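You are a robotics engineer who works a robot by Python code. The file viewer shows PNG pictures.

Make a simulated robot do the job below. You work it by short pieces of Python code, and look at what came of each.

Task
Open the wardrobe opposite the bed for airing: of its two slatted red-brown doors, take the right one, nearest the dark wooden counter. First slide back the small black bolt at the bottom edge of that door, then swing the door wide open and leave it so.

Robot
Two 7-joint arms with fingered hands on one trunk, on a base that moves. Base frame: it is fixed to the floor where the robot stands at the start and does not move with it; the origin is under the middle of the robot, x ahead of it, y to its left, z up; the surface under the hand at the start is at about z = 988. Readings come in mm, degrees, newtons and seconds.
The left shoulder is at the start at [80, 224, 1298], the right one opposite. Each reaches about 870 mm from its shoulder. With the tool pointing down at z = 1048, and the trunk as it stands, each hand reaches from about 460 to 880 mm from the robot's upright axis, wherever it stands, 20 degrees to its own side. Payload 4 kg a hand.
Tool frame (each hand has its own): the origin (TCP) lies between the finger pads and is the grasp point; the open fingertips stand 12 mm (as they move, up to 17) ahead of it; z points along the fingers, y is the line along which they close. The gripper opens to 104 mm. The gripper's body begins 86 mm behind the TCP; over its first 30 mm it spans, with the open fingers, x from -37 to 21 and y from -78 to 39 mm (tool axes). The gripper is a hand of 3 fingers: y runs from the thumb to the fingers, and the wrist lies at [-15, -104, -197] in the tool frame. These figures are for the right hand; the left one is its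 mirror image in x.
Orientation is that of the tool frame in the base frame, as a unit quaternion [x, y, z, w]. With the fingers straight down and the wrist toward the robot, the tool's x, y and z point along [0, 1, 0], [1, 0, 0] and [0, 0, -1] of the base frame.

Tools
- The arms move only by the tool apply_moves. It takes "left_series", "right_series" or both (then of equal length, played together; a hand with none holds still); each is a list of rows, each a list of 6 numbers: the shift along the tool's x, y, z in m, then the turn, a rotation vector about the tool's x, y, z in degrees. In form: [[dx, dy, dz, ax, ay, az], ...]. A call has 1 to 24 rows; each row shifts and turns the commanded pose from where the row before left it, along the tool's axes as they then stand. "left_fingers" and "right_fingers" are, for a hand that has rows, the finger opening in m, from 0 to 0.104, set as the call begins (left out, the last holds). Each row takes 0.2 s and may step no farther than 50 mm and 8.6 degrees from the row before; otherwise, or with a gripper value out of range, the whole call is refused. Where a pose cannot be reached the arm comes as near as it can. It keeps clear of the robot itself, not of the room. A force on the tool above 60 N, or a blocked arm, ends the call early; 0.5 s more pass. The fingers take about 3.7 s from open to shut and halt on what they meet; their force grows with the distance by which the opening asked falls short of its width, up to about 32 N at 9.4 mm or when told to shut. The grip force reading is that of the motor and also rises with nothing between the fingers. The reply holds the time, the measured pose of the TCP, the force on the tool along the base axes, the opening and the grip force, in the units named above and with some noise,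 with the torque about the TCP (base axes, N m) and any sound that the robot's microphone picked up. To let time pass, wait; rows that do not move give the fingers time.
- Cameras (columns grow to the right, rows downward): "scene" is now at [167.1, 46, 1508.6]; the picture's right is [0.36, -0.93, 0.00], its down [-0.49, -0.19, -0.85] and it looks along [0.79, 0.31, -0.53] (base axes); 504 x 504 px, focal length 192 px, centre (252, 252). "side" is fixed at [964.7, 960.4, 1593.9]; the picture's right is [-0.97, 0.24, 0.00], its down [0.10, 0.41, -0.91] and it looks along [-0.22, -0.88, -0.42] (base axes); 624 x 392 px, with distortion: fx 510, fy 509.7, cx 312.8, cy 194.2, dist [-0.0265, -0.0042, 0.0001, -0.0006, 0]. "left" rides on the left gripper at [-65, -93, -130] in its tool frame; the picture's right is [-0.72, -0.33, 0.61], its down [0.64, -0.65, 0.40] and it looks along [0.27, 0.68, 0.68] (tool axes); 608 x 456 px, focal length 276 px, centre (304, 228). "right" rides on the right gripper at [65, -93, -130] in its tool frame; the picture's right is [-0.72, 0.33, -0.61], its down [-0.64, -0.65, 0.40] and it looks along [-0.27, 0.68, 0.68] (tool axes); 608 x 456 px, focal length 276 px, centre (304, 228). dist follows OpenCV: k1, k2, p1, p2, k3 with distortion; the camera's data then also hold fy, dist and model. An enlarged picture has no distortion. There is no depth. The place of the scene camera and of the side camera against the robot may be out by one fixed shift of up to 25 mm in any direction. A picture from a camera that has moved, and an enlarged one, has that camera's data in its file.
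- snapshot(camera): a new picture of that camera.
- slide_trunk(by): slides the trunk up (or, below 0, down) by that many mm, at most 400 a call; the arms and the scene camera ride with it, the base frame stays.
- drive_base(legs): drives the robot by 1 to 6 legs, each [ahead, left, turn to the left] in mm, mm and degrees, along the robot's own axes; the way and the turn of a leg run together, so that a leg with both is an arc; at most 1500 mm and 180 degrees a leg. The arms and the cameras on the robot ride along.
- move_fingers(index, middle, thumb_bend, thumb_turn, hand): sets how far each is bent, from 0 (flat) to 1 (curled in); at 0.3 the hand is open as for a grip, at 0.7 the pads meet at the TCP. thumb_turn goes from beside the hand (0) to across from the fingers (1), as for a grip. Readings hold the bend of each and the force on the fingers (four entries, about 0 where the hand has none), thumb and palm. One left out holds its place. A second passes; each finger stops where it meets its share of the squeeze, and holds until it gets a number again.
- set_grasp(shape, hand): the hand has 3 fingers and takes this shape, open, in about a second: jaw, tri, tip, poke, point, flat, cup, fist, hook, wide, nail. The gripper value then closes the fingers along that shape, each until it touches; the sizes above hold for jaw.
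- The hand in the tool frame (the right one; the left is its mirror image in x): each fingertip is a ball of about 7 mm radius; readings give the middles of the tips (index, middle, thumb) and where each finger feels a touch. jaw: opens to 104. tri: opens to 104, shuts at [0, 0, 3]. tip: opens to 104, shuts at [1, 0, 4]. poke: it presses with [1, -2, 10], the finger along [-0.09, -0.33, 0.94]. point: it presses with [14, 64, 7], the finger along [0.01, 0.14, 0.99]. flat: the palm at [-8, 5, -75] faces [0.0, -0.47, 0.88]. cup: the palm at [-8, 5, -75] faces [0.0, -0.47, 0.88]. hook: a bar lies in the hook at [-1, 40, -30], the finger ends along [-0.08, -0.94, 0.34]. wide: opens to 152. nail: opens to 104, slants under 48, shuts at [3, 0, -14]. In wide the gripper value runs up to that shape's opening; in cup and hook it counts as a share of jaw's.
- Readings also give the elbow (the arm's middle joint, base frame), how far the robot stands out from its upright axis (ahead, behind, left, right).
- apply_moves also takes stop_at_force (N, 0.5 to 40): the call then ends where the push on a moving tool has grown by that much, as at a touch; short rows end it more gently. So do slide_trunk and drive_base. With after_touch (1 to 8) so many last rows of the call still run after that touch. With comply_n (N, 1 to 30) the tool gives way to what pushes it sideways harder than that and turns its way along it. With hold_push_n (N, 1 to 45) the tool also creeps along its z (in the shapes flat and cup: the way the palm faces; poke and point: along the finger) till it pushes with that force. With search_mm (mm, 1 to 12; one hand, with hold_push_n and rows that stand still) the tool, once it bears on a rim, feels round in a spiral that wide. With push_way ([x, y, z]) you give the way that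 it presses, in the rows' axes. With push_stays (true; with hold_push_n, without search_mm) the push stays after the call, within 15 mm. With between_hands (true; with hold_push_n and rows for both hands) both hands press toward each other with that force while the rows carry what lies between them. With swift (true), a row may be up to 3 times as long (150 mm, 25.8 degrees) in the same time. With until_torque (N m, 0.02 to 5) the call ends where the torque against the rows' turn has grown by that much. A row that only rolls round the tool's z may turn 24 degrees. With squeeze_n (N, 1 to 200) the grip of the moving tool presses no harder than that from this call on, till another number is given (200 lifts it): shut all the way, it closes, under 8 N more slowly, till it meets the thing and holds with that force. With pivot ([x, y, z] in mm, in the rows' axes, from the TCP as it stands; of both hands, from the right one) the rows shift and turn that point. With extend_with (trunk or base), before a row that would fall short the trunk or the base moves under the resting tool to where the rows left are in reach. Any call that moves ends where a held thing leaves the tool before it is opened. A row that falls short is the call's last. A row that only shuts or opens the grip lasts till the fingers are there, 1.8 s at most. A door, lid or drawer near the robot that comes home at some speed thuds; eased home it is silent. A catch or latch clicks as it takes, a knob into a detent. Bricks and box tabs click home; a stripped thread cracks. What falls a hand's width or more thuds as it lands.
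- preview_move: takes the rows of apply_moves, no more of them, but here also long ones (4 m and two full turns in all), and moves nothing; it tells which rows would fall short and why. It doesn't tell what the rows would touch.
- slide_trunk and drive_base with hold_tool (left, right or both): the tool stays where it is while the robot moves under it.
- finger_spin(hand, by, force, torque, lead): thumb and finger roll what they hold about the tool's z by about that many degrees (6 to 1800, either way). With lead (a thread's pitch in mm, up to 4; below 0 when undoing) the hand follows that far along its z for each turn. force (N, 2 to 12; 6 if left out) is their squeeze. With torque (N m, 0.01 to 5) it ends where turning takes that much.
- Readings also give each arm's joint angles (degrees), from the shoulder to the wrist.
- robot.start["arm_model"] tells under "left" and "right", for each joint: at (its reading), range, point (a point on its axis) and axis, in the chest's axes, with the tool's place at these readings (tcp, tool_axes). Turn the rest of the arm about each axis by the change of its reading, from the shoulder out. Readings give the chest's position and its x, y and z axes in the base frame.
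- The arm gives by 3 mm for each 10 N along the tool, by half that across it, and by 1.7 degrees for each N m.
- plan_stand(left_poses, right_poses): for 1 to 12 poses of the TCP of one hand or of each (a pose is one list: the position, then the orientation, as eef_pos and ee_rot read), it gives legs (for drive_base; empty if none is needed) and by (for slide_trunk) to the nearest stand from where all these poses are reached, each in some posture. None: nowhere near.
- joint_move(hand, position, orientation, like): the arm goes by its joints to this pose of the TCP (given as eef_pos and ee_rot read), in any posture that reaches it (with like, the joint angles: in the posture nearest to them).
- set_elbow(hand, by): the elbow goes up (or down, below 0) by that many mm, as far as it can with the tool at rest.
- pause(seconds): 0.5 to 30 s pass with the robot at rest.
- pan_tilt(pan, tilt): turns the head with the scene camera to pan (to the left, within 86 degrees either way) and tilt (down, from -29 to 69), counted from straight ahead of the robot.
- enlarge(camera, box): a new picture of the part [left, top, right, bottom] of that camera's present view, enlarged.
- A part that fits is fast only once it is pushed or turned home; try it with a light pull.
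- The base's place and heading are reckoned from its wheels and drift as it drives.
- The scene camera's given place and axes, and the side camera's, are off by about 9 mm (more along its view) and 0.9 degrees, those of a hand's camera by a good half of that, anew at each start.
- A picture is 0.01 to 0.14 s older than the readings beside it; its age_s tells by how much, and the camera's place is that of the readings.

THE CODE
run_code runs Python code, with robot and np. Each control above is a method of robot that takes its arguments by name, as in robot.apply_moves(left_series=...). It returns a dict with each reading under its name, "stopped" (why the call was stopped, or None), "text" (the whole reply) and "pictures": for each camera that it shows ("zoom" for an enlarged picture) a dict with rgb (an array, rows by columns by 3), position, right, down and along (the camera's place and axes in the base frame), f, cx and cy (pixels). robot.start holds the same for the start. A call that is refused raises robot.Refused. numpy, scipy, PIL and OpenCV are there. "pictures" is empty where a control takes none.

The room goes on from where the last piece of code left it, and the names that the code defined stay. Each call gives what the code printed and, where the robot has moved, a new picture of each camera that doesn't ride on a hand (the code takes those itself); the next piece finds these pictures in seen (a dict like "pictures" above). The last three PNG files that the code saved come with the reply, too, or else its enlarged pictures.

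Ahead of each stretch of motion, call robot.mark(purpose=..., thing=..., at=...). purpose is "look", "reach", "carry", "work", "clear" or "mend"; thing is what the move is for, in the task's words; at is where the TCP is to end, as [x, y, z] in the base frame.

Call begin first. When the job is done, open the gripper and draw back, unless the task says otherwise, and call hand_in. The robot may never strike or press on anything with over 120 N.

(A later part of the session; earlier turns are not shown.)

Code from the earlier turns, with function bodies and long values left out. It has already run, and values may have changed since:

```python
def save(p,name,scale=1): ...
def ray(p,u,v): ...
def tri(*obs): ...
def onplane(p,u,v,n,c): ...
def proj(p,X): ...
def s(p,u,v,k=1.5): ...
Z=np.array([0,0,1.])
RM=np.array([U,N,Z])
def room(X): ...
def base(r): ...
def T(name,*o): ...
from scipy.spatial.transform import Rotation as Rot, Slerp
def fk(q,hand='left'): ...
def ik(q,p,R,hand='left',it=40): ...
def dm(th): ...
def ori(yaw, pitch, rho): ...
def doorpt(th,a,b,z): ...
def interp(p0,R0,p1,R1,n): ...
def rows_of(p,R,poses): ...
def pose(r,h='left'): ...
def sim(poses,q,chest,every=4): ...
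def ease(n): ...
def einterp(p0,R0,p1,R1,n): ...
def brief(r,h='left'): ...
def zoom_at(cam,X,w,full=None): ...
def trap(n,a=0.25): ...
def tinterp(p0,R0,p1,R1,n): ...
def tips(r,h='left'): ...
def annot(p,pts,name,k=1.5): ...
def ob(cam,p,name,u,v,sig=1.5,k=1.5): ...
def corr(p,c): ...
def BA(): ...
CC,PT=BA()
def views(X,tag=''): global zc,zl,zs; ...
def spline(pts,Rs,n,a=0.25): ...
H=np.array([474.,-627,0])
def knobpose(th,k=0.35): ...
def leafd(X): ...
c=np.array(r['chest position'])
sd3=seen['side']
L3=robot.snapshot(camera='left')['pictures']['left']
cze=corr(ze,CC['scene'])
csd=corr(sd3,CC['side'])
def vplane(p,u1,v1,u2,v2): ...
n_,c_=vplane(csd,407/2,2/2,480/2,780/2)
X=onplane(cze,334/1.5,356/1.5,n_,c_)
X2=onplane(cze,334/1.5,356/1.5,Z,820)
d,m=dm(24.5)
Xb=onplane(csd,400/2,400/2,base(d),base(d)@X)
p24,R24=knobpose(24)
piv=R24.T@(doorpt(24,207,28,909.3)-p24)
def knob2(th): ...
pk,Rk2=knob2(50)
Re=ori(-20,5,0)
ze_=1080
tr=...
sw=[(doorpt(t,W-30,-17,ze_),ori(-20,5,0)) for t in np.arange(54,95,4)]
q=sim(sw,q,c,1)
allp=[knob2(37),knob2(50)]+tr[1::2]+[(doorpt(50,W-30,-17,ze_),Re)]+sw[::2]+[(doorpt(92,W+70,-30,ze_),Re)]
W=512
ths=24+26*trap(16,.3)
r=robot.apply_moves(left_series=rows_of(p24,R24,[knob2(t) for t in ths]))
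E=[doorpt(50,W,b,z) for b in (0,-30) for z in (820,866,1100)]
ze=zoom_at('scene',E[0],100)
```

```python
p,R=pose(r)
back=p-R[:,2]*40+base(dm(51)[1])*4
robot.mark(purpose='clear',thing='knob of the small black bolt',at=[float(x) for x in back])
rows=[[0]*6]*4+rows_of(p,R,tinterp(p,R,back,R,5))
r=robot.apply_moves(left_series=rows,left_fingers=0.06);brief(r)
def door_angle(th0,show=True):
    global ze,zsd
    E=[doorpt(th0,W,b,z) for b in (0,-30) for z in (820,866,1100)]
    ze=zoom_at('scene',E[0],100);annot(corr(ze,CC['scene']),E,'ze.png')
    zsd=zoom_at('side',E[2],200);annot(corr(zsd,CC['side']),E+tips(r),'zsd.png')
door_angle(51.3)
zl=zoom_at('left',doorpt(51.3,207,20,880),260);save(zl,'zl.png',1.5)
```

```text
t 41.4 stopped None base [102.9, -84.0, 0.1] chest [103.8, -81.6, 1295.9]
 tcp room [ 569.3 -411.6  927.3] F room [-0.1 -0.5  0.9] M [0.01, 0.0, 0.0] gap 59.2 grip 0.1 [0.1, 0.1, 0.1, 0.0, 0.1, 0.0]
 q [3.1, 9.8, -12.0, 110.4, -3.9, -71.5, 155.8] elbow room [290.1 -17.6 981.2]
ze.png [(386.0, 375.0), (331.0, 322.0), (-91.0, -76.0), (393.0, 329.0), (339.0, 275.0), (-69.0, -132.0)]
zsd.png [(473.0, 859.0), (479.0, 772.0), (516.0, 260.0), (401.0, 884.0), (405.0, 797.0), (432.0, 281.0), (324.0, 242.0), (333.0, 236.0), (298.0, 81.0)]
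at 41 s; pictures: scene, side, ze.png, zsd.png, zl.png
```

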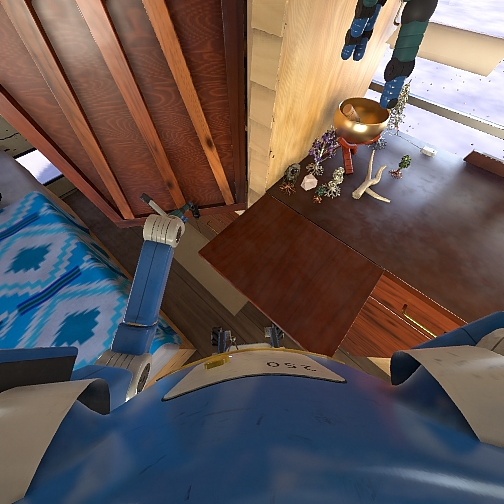

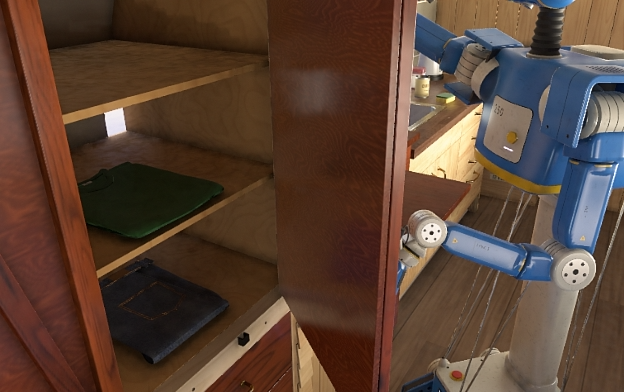

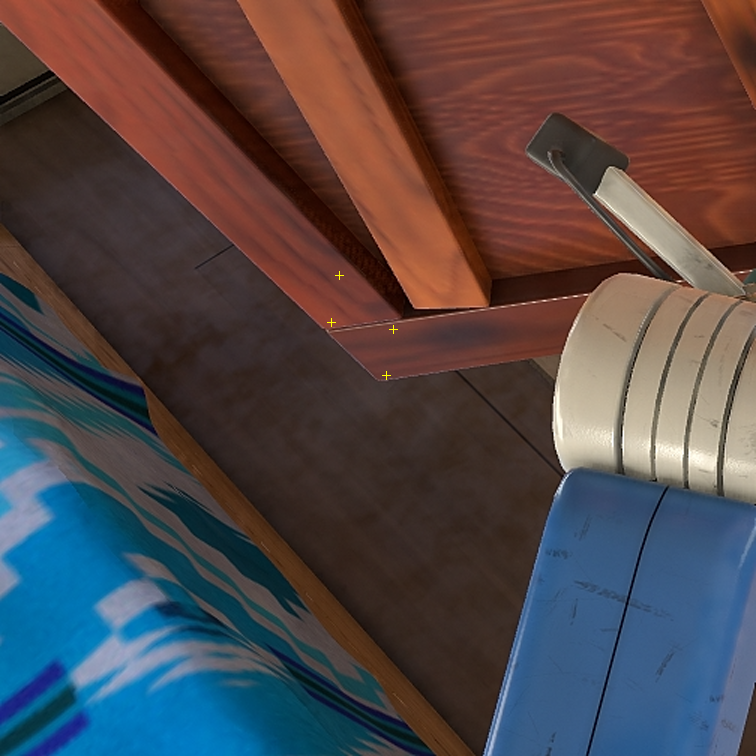

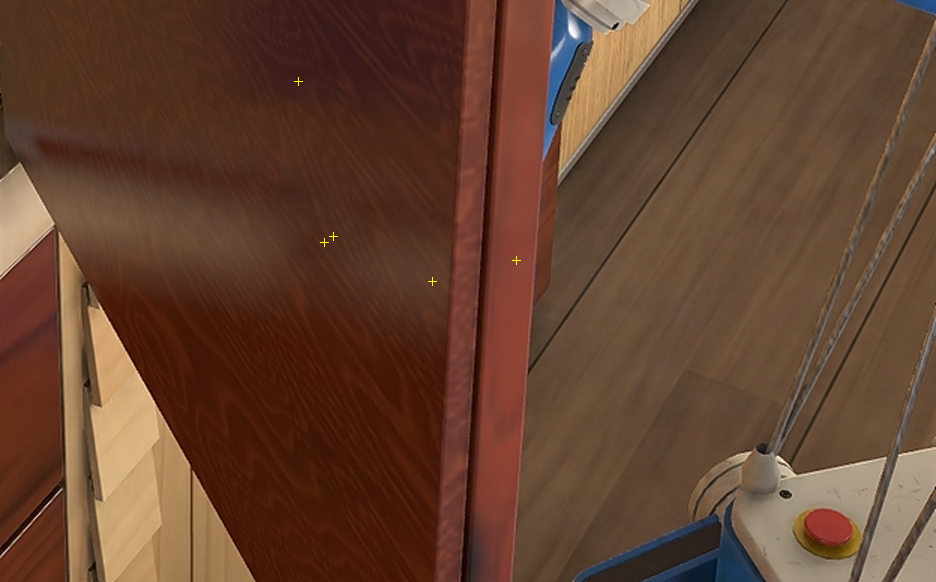

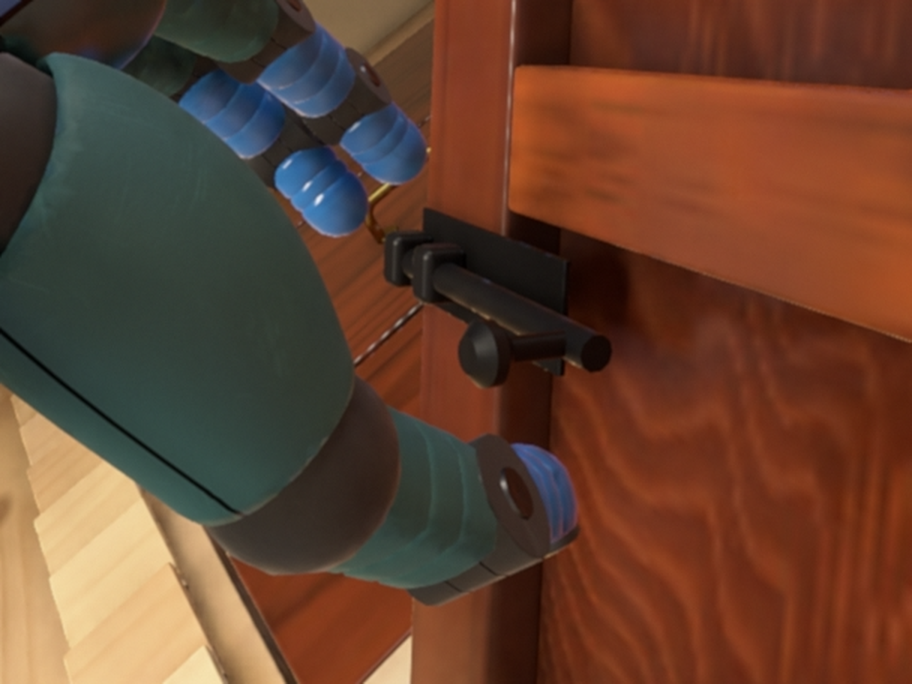

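```python
W=514;TH=51.9
def doord(X,th):
    d,m=dm(th);v=RM@X-H;x=np.array([v@d,v@m,v[2]])
    lo=np.array([0,-31,818]);hi=np.array([W,5,1740]);return np.linalg.norm(np.maximum(0,np.maximum(lo-x,x-hi)))
HP=[(np.array(a),b) for a,b in (([-6,59,3],9),([11,59,4],9),([0,-60,2],9),([-8,65,-25],10),([12,65,-25],10),([5,35,-70],30),([-65,-93,-130],35),([15,-104,-197],62))]
p,R=pose(r);c=np.array(r['chest position'])
ZE=1060;Re=ori(-18,8,0)
pe=doorpt(TH,W+14,-6,ZE)
tr=spline([p,doorpt(TH,360,92,985),doorpt(TH,W-5,78,1045),doorpt(TH,W+28,32,ZE),pe],[R,None,None,Re,Re],20,.2)
print([round(min(doord(P+Q@a,TH)-b for a,b in HP)) for P,Q in tr])
q=sim(tr,r['left_joint angles'],c,3)
rows=rows_of(p,R,tr)
pv=robot.preview_move(left_series=rows);print(pv['text'],max(np.linalg.norm(x[3:]) for x in rows))
ok='every row' in pv['text'] and min(min(doord(P+Q@a,TH)-b for a,b in HP) for P,Q in tr)>18
if ok:
    robot.mark(purpose='reach',thing='free edge of the right wardrobe door',at=[float(x) for x in doorpt(TH,W-32,-15,ZE)])
    r=robot.apply_moves(left_series=rows,left_fingers=0.09);brief(r)
    door_angle(TH)
    Lx=robot.snapshot(camera='left')['pictures']['left'];annot(corr(Lx,CC['left']),[doorpt(TH,W,b,z) for b in (0,-30) for z in (820,ZE)],'L.png')
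```

```text
[38, 38, 39, 40, 41, 42, 43, 44, 44, 43, 41, 35, 26, 18, 26, 36, 34, 33, 34, 35]
2 e0 [ -0.  15. -11. 113.   0. -66. 151.] elb [297.  15. 987.] wr [ 454. -254. 1067.] leaf fa 121 cam 186
5 e0 [ -9.  29.  -6. 118.  12. -50. 141.] elb [ 315.  103. 1016.] wr [ 482. -168. 1066.] leaf fa 194 cam 226
8 e0 [-17.  48.  -2. 115.  28. -26. 131.] elb [ 346.  186. 1085.] wr [ 526.  -79. 1065.] leaf fa 288 cam 289
11 e0 [-20.  72.  -8. 104.  41.   6. 126.] elb [ 405.  224. 1197.] wr [ 594.   -2. 1067.] leaf fa 386 cam 365
14 e0 [ -1.  82. -30.  80.  30.  34. 137.] elb [ 460.  186. 1239.] wr [ 694.   42. 1072.] leaf fa 481 cam 445
17 e0 [ 18.  75. -41.  61.  17.  44. 144.] elb [ 494.  130. 1213.] wr [ 761.   17. 1073.] leaf fa 486 cam 469
19 e0 [ 21.  74. -42.  59.  16.  44. 145.] elb [ 499.  119. 1209.] wr [ 766.    5. 1072.] leaf fa 478 cam 467
every row is in reach
left fingertips at the last pose, as now bent (base frame): [[753.0, 430.0, 1065.0], [752.0, 432.0, 1048.0], [686.0, 398.0, 1059.0]] 5.523788039787843
t 46.2 stopped None base [102.9, -84.0, 0.1] chest [103.5, -79.0, 1295.1]
 tcp room [ 802.9 -213.6 1061.1] F room [-0.1  0.5  0. ] M [-0.01, 0.02, 0.03] gap 92.4 grip 0.1 [0.1, 0.1, 0.0, 0.0, 0.0, 0.1]
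 q [18.6, 74.6, -39.7, 62.4, 16.8, 42.6, 144.2] elbow room [ 498.9  128.7 1208.9]
ze.png [(383.0, 375.0), (327.0, 323.0), (-98.0, -74.0), (389.0, 329.0), (334.0, 275.0), (-77.0, -131.0)]
zsd.png [(470.0, 858.0), (477.0, 771.0), (515.0, 259.0), (398.0, 884.0), (403.0, 797.0), (432.0, 282.0), (399.0, 439.0), (402.0, 483.0), (614.0, 310.0)]
L.png [(246.0, 667.0), (504.0, 433.0), (262.0, 616.0), (494.0, 390.0)]
at 46 s; pictures: scene, side, ze.png, zsd.png, L.png
```

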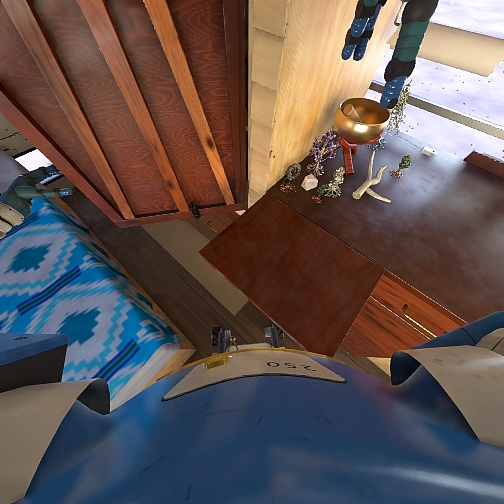

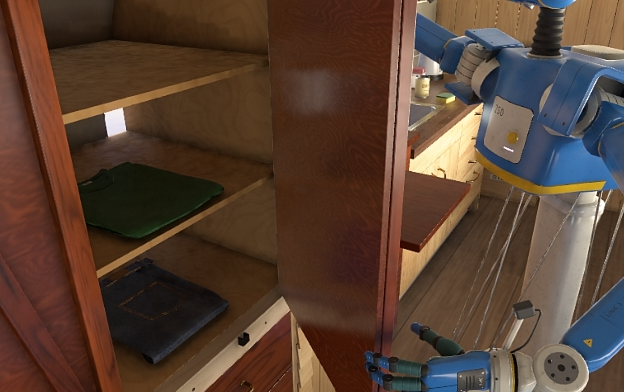

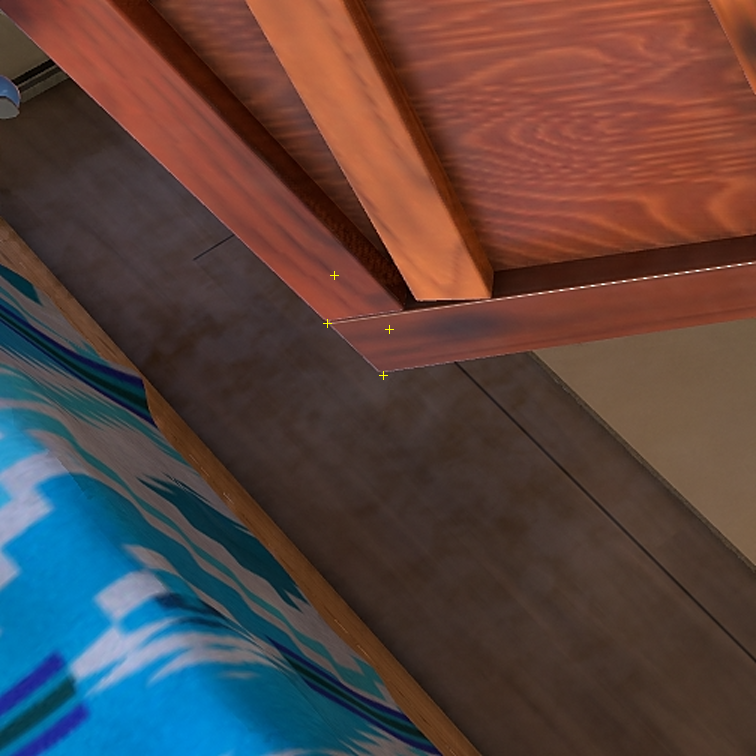

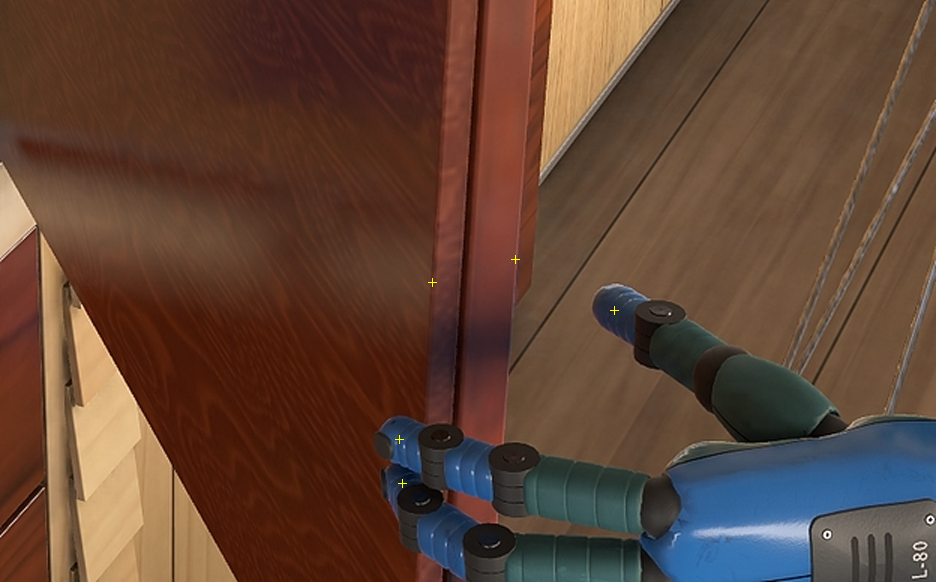

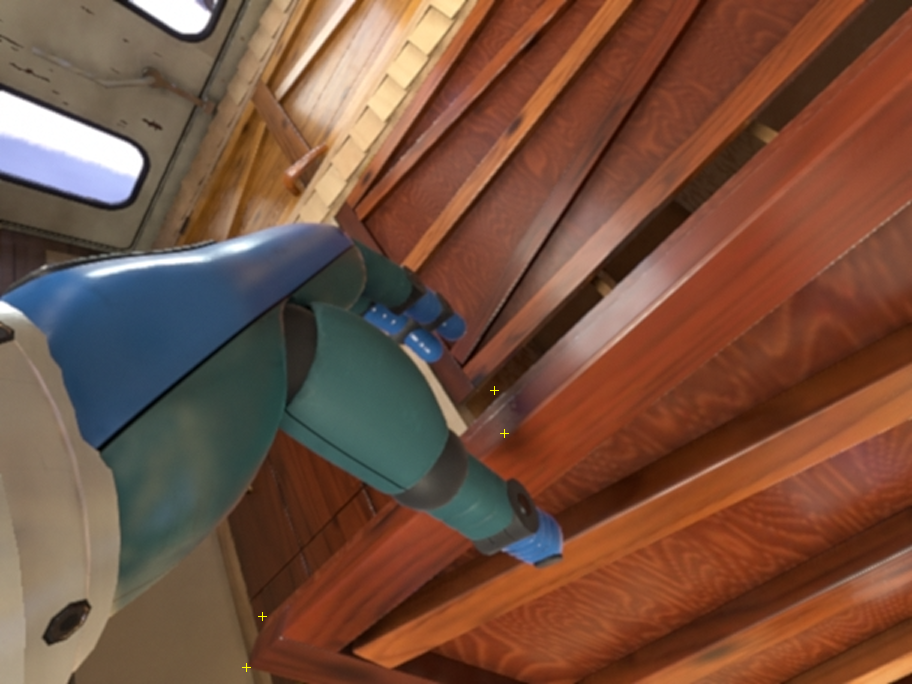

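```python
def edge(th,a=28): return doorpt(th,W-a,-15,ZE),ori(-18+(th-TH)*0.1,8,0)
p,R=pose(r)
ins=tinterp(p,R,*edge(TH),7)
allp=ins[-1:]+[edge(t) for t in np.arange(55,96,4)]+[edge(95,-70)]
pv=robot.preview_move(left_series=rows_of(p,R,allp));print(pv['text'])
r=robot.apply_moves(left_series=rows_of(p,R,ins)+[[0]*6]*2,left_fingers=0.037,squeeze_n=10);brief(r)
print(r['left_fingertips'],r.get('left_touch'))
if r['stopped'] is None and np.linalg.norm(r['left_force'])<6:
    robot.mark(purpose='work',thing='right wardrobe door: swing it wide open',at=[float(x) for x in edge(93)[0]])
    ths=TH+(75-TH)*trap(13,.3)
    r=robot.apply_moves(left_series=rows_of(*edge(TH),[edge(t) for t in ths]));brief(r)
    print(r['left_fingertips'],r.get('left_touch'),room(edge(75)[0]))
door_angle(75)
Lx=robot.snapshot(camera='left')['pictures']['left'];save(Lx,'L.png',1.5)
```

```text
every row is in reach
left fingertips at the last pose, as now bent (base frame): [[388.0, 301.0, 1064.0], [386.0, 303.0, 1047.0], [297.0, 248.0, 1058.0]]
t 48.1 stopped None base [102.9, -84.0, 0.1] chest [103.5, -79.1, 1295.1]
 tcp room [ 785.2 -253.5 1059.7] F room [-0.1 -0.8  0.8] M [0.0, 0.02, 0.03] gap 38.3 grip 0.2 [0.1, 0.0, 0.0, 0.1, 0.3, 0.1]
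 q [19.0, 73.6, -38.8, 69.1, 17.2, 34.9, 141.6] elbow room [ 499.4  126.8 1207.3]
[[-5.2, 24.7, 3.8], [10.7, 25.4, 4.7], [0.1, -26.5, 3.0]] None
t 51.0 stopped None base [102.9, -84.0, 0.1] chest [103.4, -78.5, 1294.1]
 tcp room [ 612.8 -159.3 1058.4] F room [ 0.1  0.6 -0.4] M [-0.04, 0.0, 0.0] gap 37.9 grip 0.1 [0.1, 0.2, 0.0, 0.1, 0.1, 0.0]
 q [-37.3, 76.9, 0.8, 108.4, 35.0, 27.4, 114.5] elbow room [ 377.7  259.2 1243.3]
[[-6.2, 26.6, 3.9], [10.7, 25.4, 4.7], [0.1, -26.5, 3.0]] None [ 614.3 -161.4 1060. ]
ze.png [(391.0, 384.0), (330.0, 346.0), (-160.0, 44.0), (370.0, 334.0), (309.0, 294.0), (-178.0, -25.0)]
zsd.png [(411.0, 825.0), (425.0, 743.0), (504.0, 264.0), (372.0, 866.0), (385.0, 782.0), (461.0, 297.0), (359.0, 353.0), (359.0, 391.0), (437.0, 311.0)]
at 51 s; pictures: scene, side, ze.png, zsd.png, L.png
```

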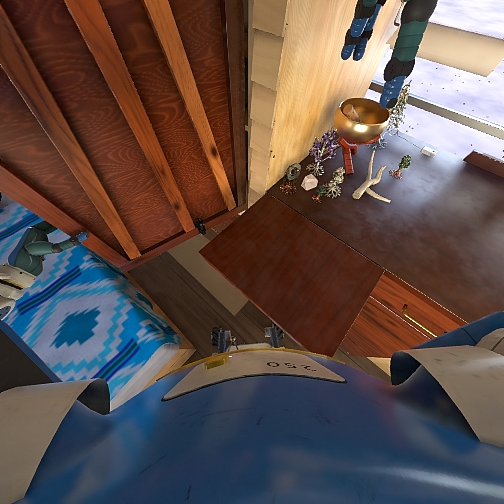

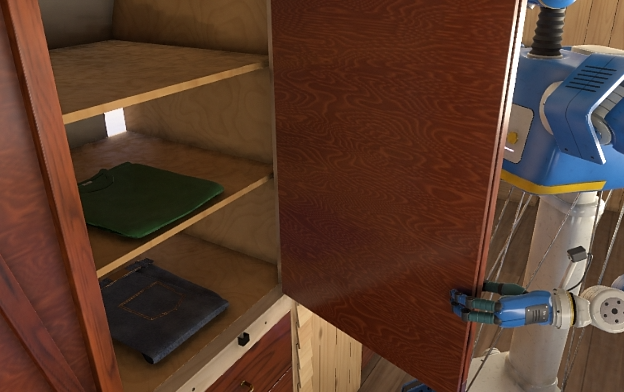

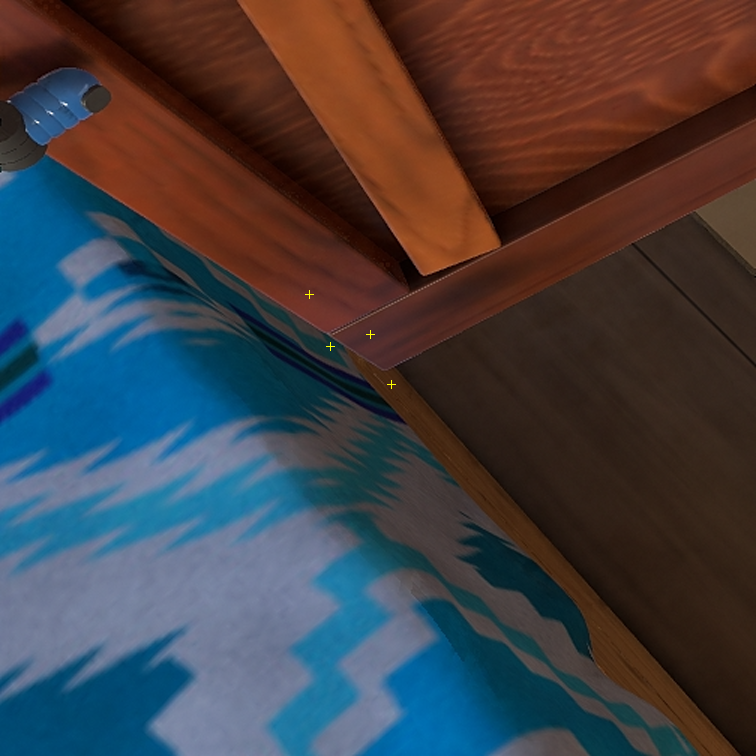

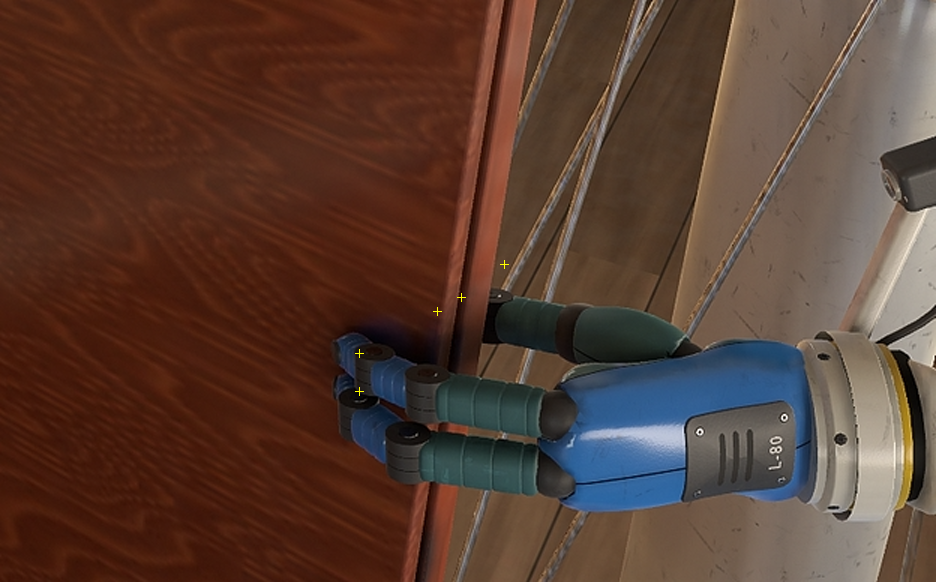

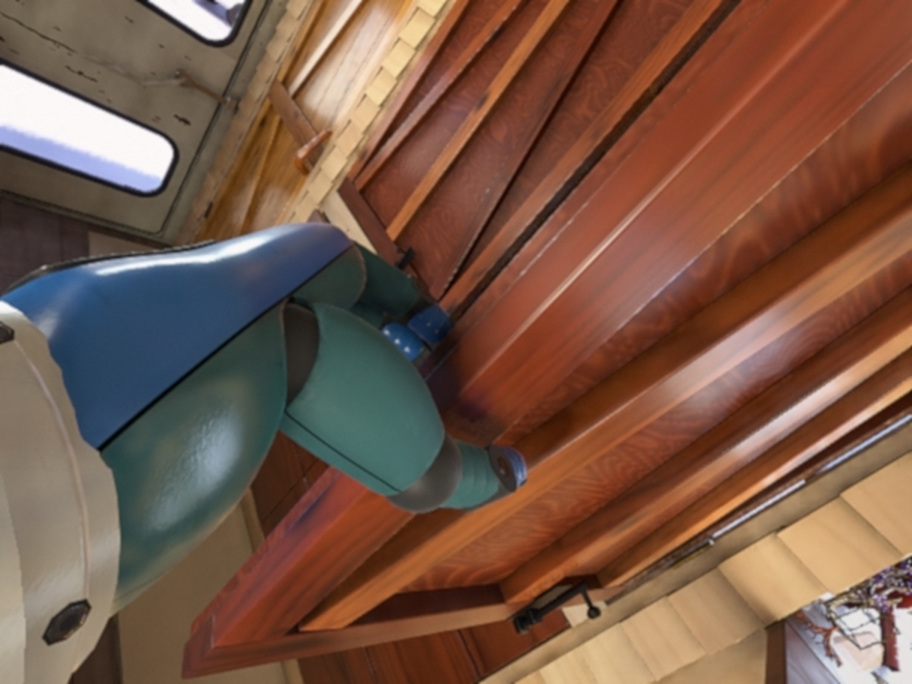

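```python
ths=75+(94-75)*trap(20,.12)
r=robot.apply_moves(left_series=rows_of(*edge(75),[edge(t) for t in ths]),stop_at_force=6);brief(r)
print(r['left_fingertips'],r.get('left_touch'),room(edge(94)[0]))
print([l for l in r['text'].split('\n') if 'sound' in l or 'heard' in l])
door_angle(93)
Lx=robot.snapshot(camera='left')['pictures']['left'];save(Lx,'L.png',1.5)
```

```text
t 56.3 stopped stopped in row 14 (left hand): the force on the tool changed by as much as was asked; the commanded pose now lies on the row's line, as far along as the tool got base [102.9, -84.0, 0.1] chest [105.3, -77.1, 1295.0]
 tcp room [ 511.2 -141.6 1058.2] F room [ 5.2 -1.4  0.2] M [0.0, 0.0, 0.02] gap 39.1 grip 0.2 [3.4, 2.7, 0.1, 0.1, 0.0, 0.1]
 q [-56.1, 65.4, 10.1, 125.5, 33.9, 22.9, 103.7] elbow room [ 293.4  294.9 1238.6]
[[-5.6, 26.7, 4.0], [11.4, 26.8, 3.8], [0.1, -26.5, 3.0]] [[-5.7, 22.3, 5.2], [10.4, 22.3, 4.4], None] [ 455.1 -141.1 1060. ]
[]
ze.png [(387.0, 385.0), (334.0, 363.0), (-123.0, 171.0), (342.0, 342.0), (286.0, 317.0), (-186.0, 104.0)]
zsd.png [(398.0, 789.0), (413.0, 711.0), (496.0, 267.0), (386.0, 829.0), (401.0, 751.0), (485.0, 300.0), (334.0, 419.0), (335.0, 456.0), (400.0, 380.0)]
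at 56 s; pictures: scene, side, ze.png, zsd.png, L.png
```

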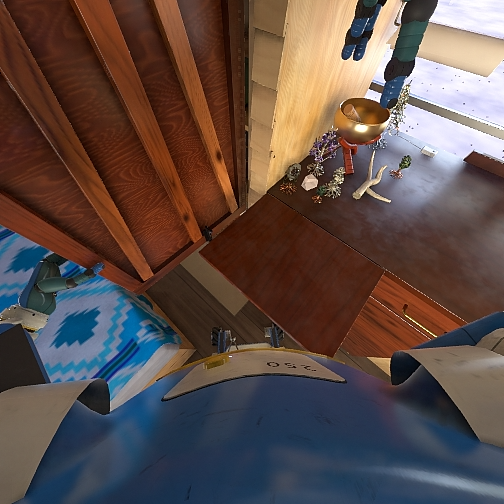

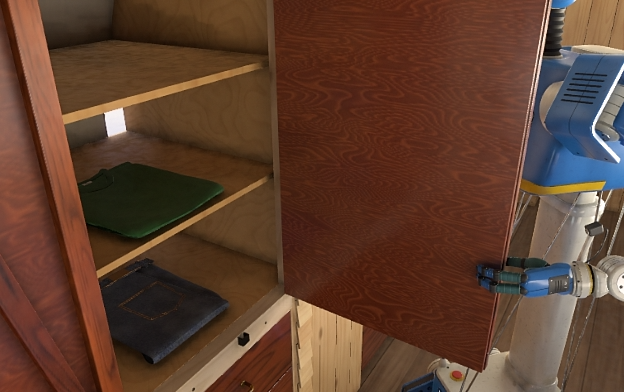

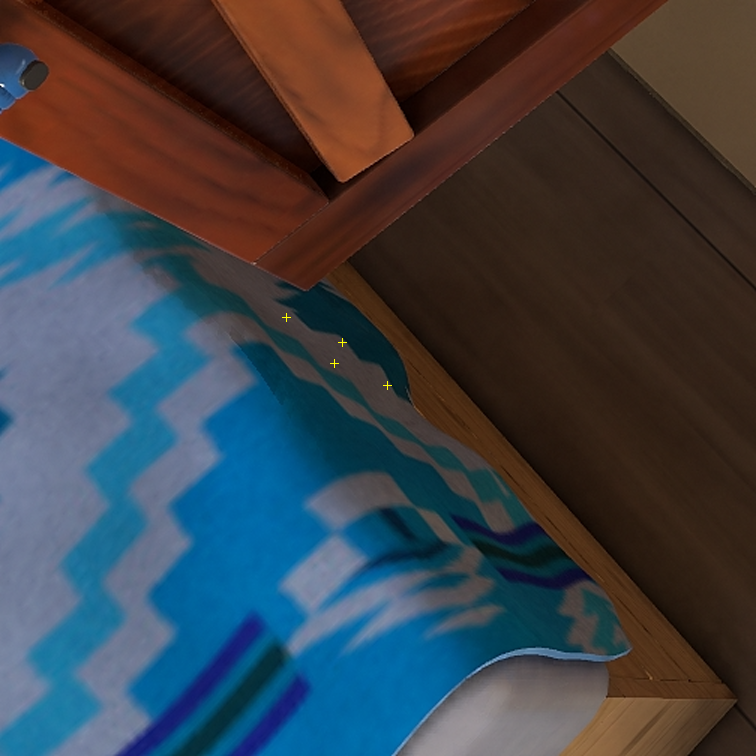

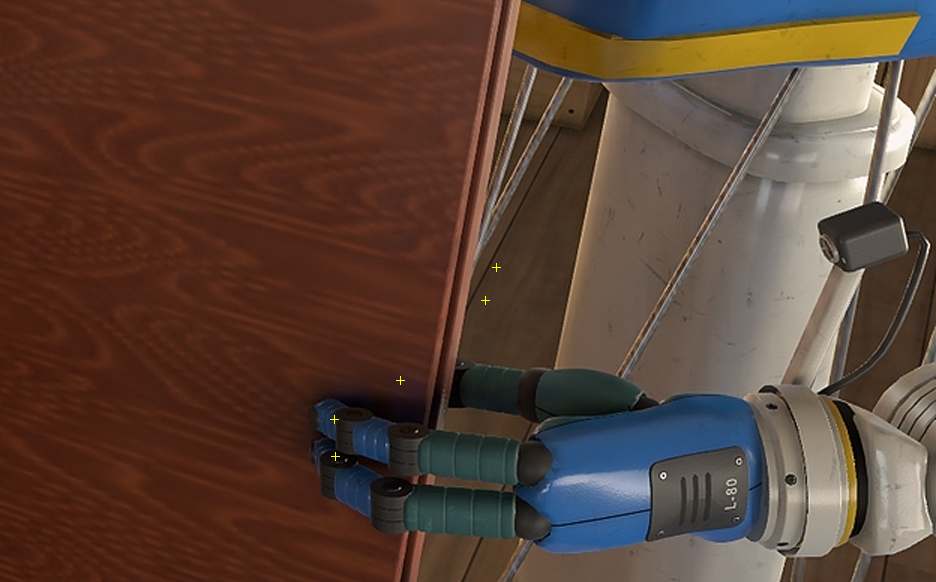

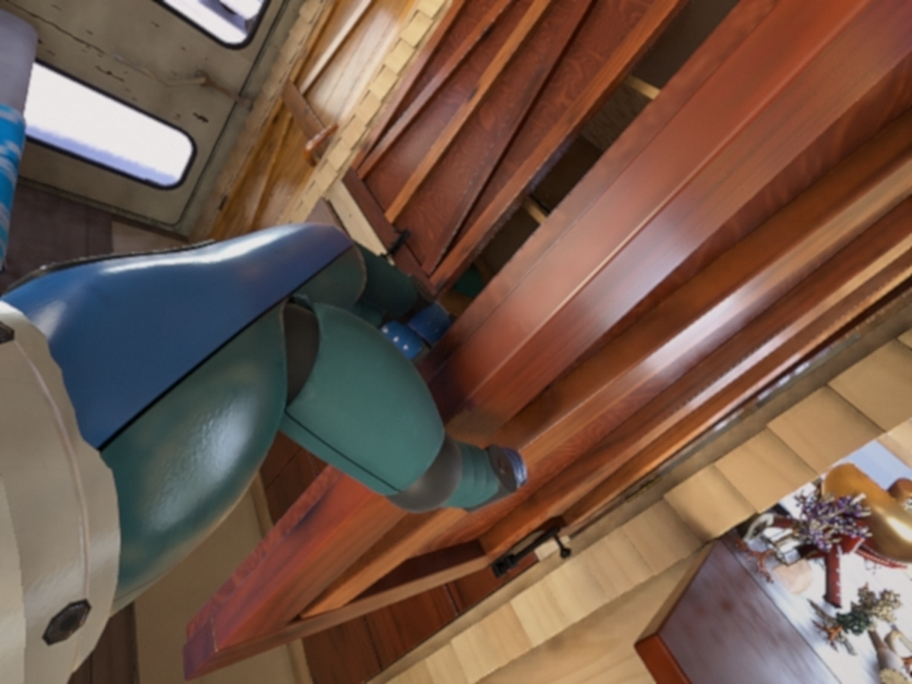

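```python
X=onplane(corr(ze,CC['scene']),306/1.5,290/1.5,Z,820);v=room(X)-H;print(room(X),np.hypot(*v[:2]),np.degrees(np.arctan2(v[1],v[0])))
cs_=corr(seen['scene'],CC['scene'])
for h in (1250,1300,1350,1400): print(h,room(onplane(cs_,22,325,Z,h)),room(onplane(corr(seen['side'],CC['side']),578,54,Z,h)))
Rx=robot.snapshot(camera='right')['pictures']['right'];save(Rx,'R.png',1.5)
zt=robot.enlarge(camera='scene',box=[130,0,390,260])['pictures']['zoom'];save(zt,'zt.png',1.8)
```

```text
[ 508.3 -115.2  820. ] 512.9480772943788 86.16586387923869
1250 [ 310.8 -100.6 1250. ] [-813.1 -153.5 1250. ]
1300 [ 265.2 -132.6 1300. ] [-492.9 -132.5 1300. ]
1350 [ 219.5 -164.6 1350. ] [-172.5 -111.5 1350. ]
1400 [ 173.7 -196.6 1400. ] [ 147.8  -90.5 1400. ]
at 56 s; pictures: R.png, zt.png
```

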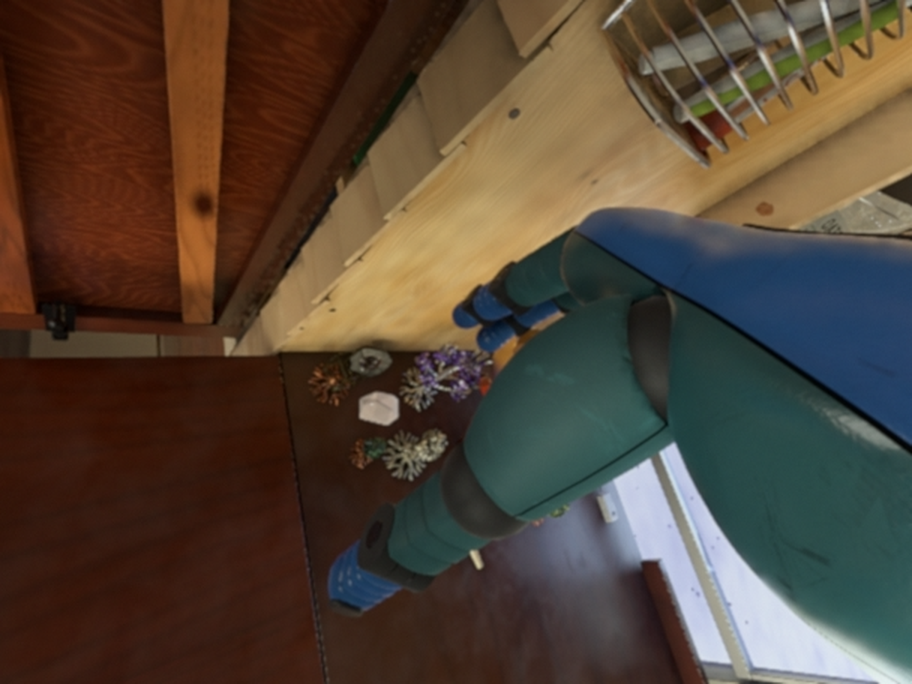

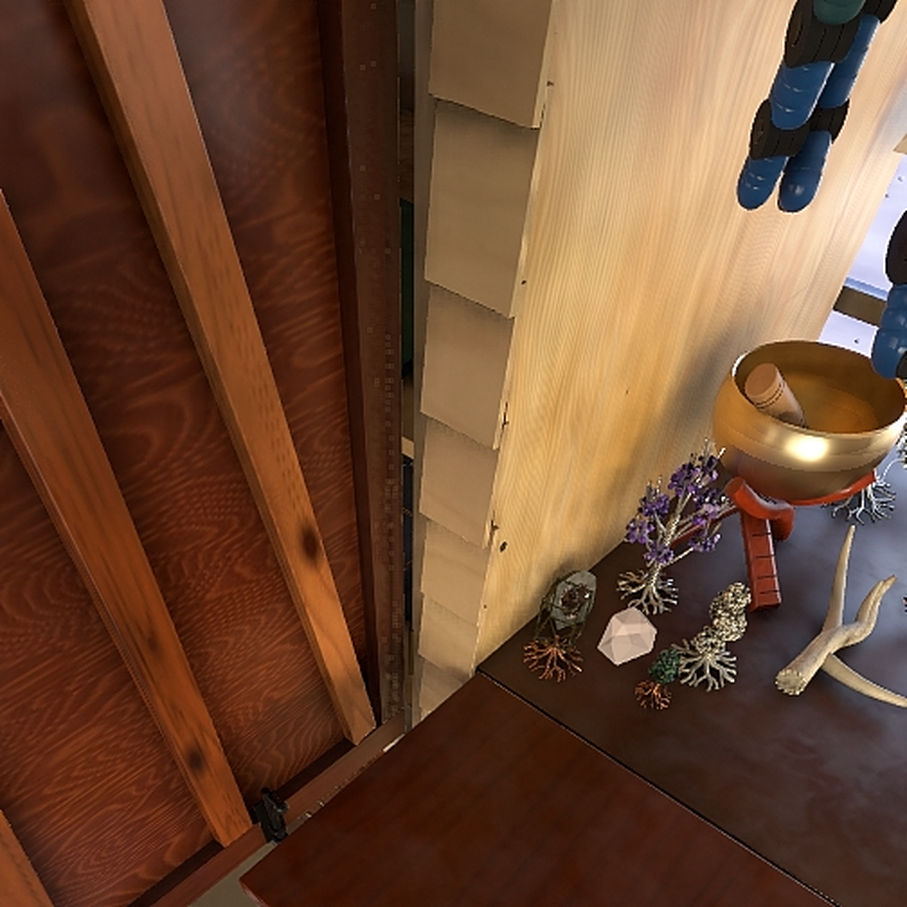

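```python
p,R=pose(r)
out=p+base([22,150,0])
rows=[[0]*6]*2+rows_of(p,R,tinterp(p,R,out,R,9))
pv=robot.preview_move(left_series=rows);print(pv['text'])
if 'every row' in pv['text']:
    robot.mark(purpose='clear',thing='right wardrobe door',at=[float(x) for x in out])
    r=robot.apply_moves(left_series=rows,left_fingers=0.104);brief(r)
    door_angle(86.2)
    zb=zoom_at('left',doorpt(86.2,207,15,870),104);save(zb,'zb.png',1.5)
    print([round(doord(t,86.2)) for t in tips(r)+tips(r,'right')])
```

```text
every row is in reach
left fingertips at the last pose, as now bent (base frame): [[397.0, 392.0, 1063.0], [395.0, 394.0, 1046.0], [349.0, 366.0, 1057.0]]
t 60.8 stopped None base [102.9, -84.0, 0.1] chest [103.4, -78.4, 1295.2]
 tcp room [ 531.     9.  1057.8] F room [ 0.1 -0.6  0.3] M [0.01, -0.01, 0.0] gap 98.6 grip 0.0 [0.0, 0.0, 0.0, 0.0, 0.0, 0.1]
 q [-66.3, 55.7, 24.7, 107.4, 3.7, 47.3, 135.7] elbow room [ 224.4  308.2 1252.2]
ze.png [(388.0, 381.0), (330.0, 353.0), (-150.0, 116.0), (352.0, 335.0), (293.0, 303.0), (-195.0, 46.0)]
zsd.png [(397.0, 801.0), (412.0, 721.0), (496.0, 264.0), (376.0, 843.0), (390.0, 762.0), (474.0, 298.0), (742.0, 531.0), (732.0, 570.0), (865.0, 410.0)]
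[118, 118, 140, 220, 230, 313]
at 61 s; pictures: scene, side, ze.png, zsd.png, zb.png
```

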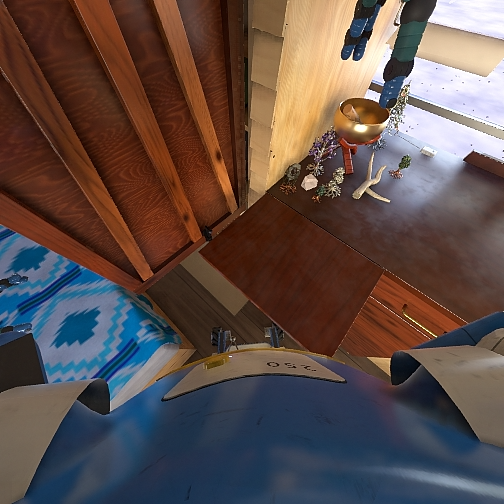

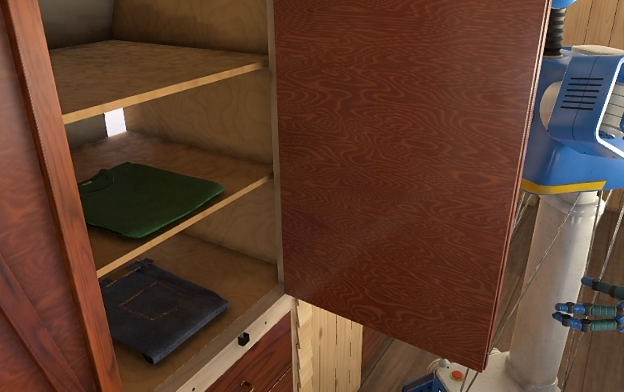

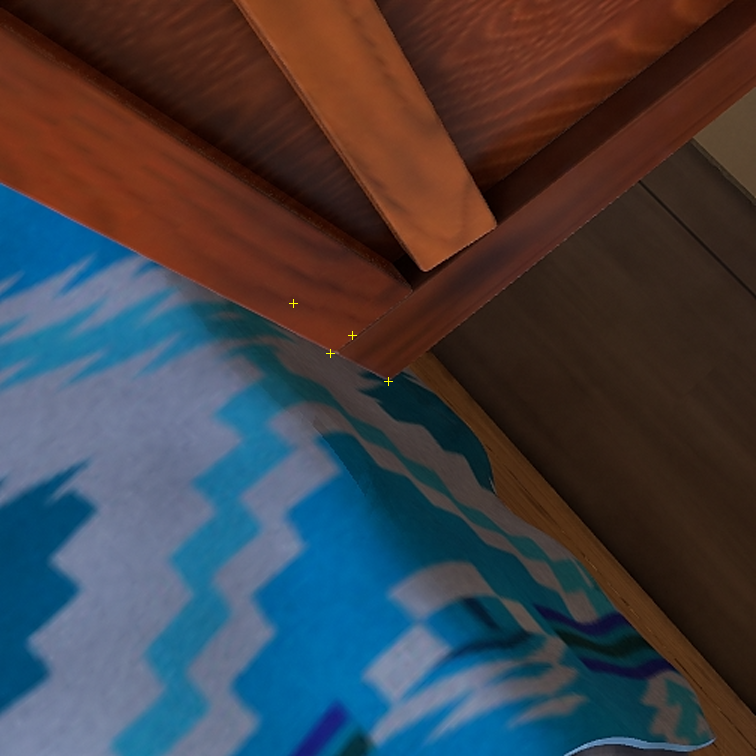

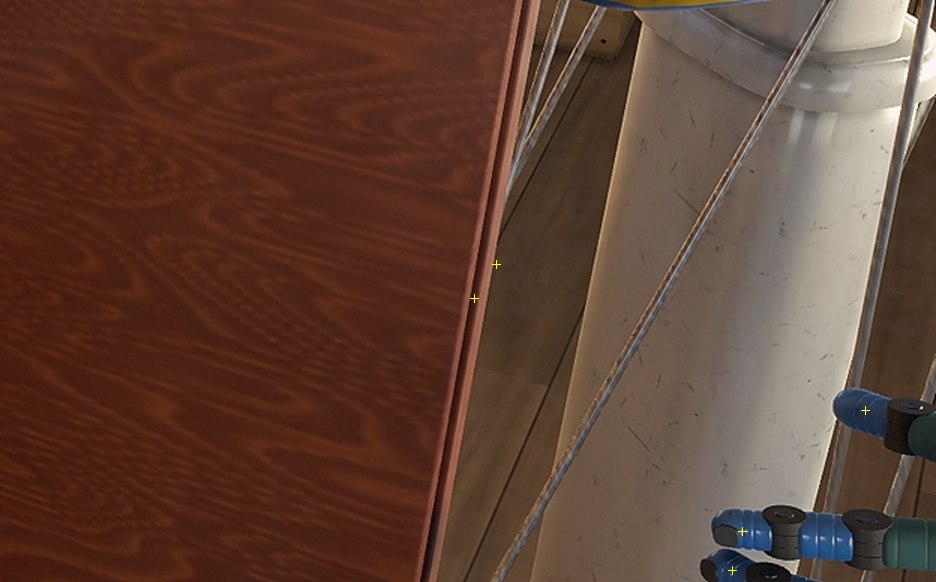

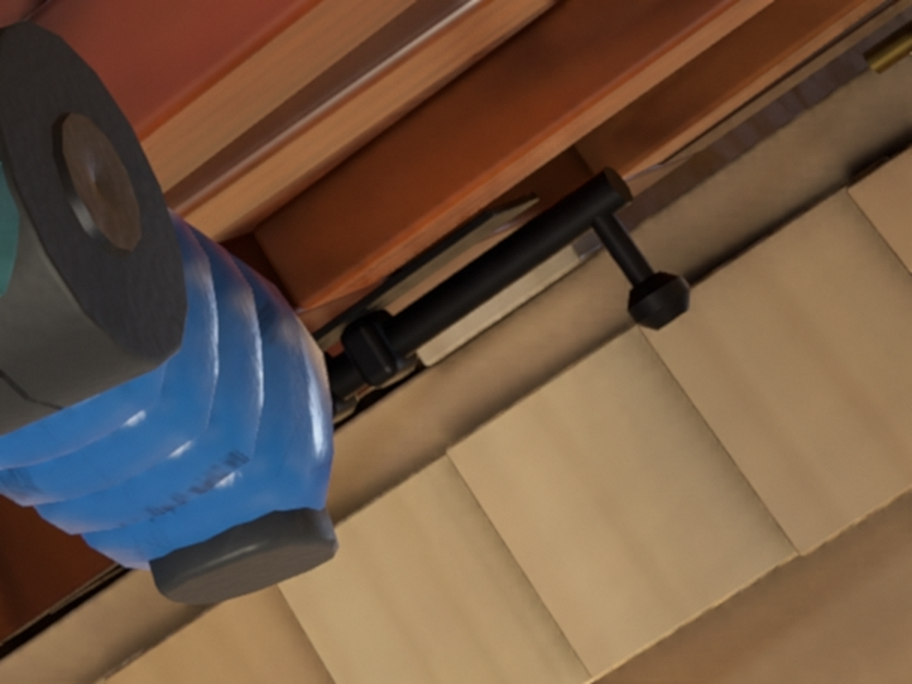

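Request:
hand_in()

```text
Handed in.
```

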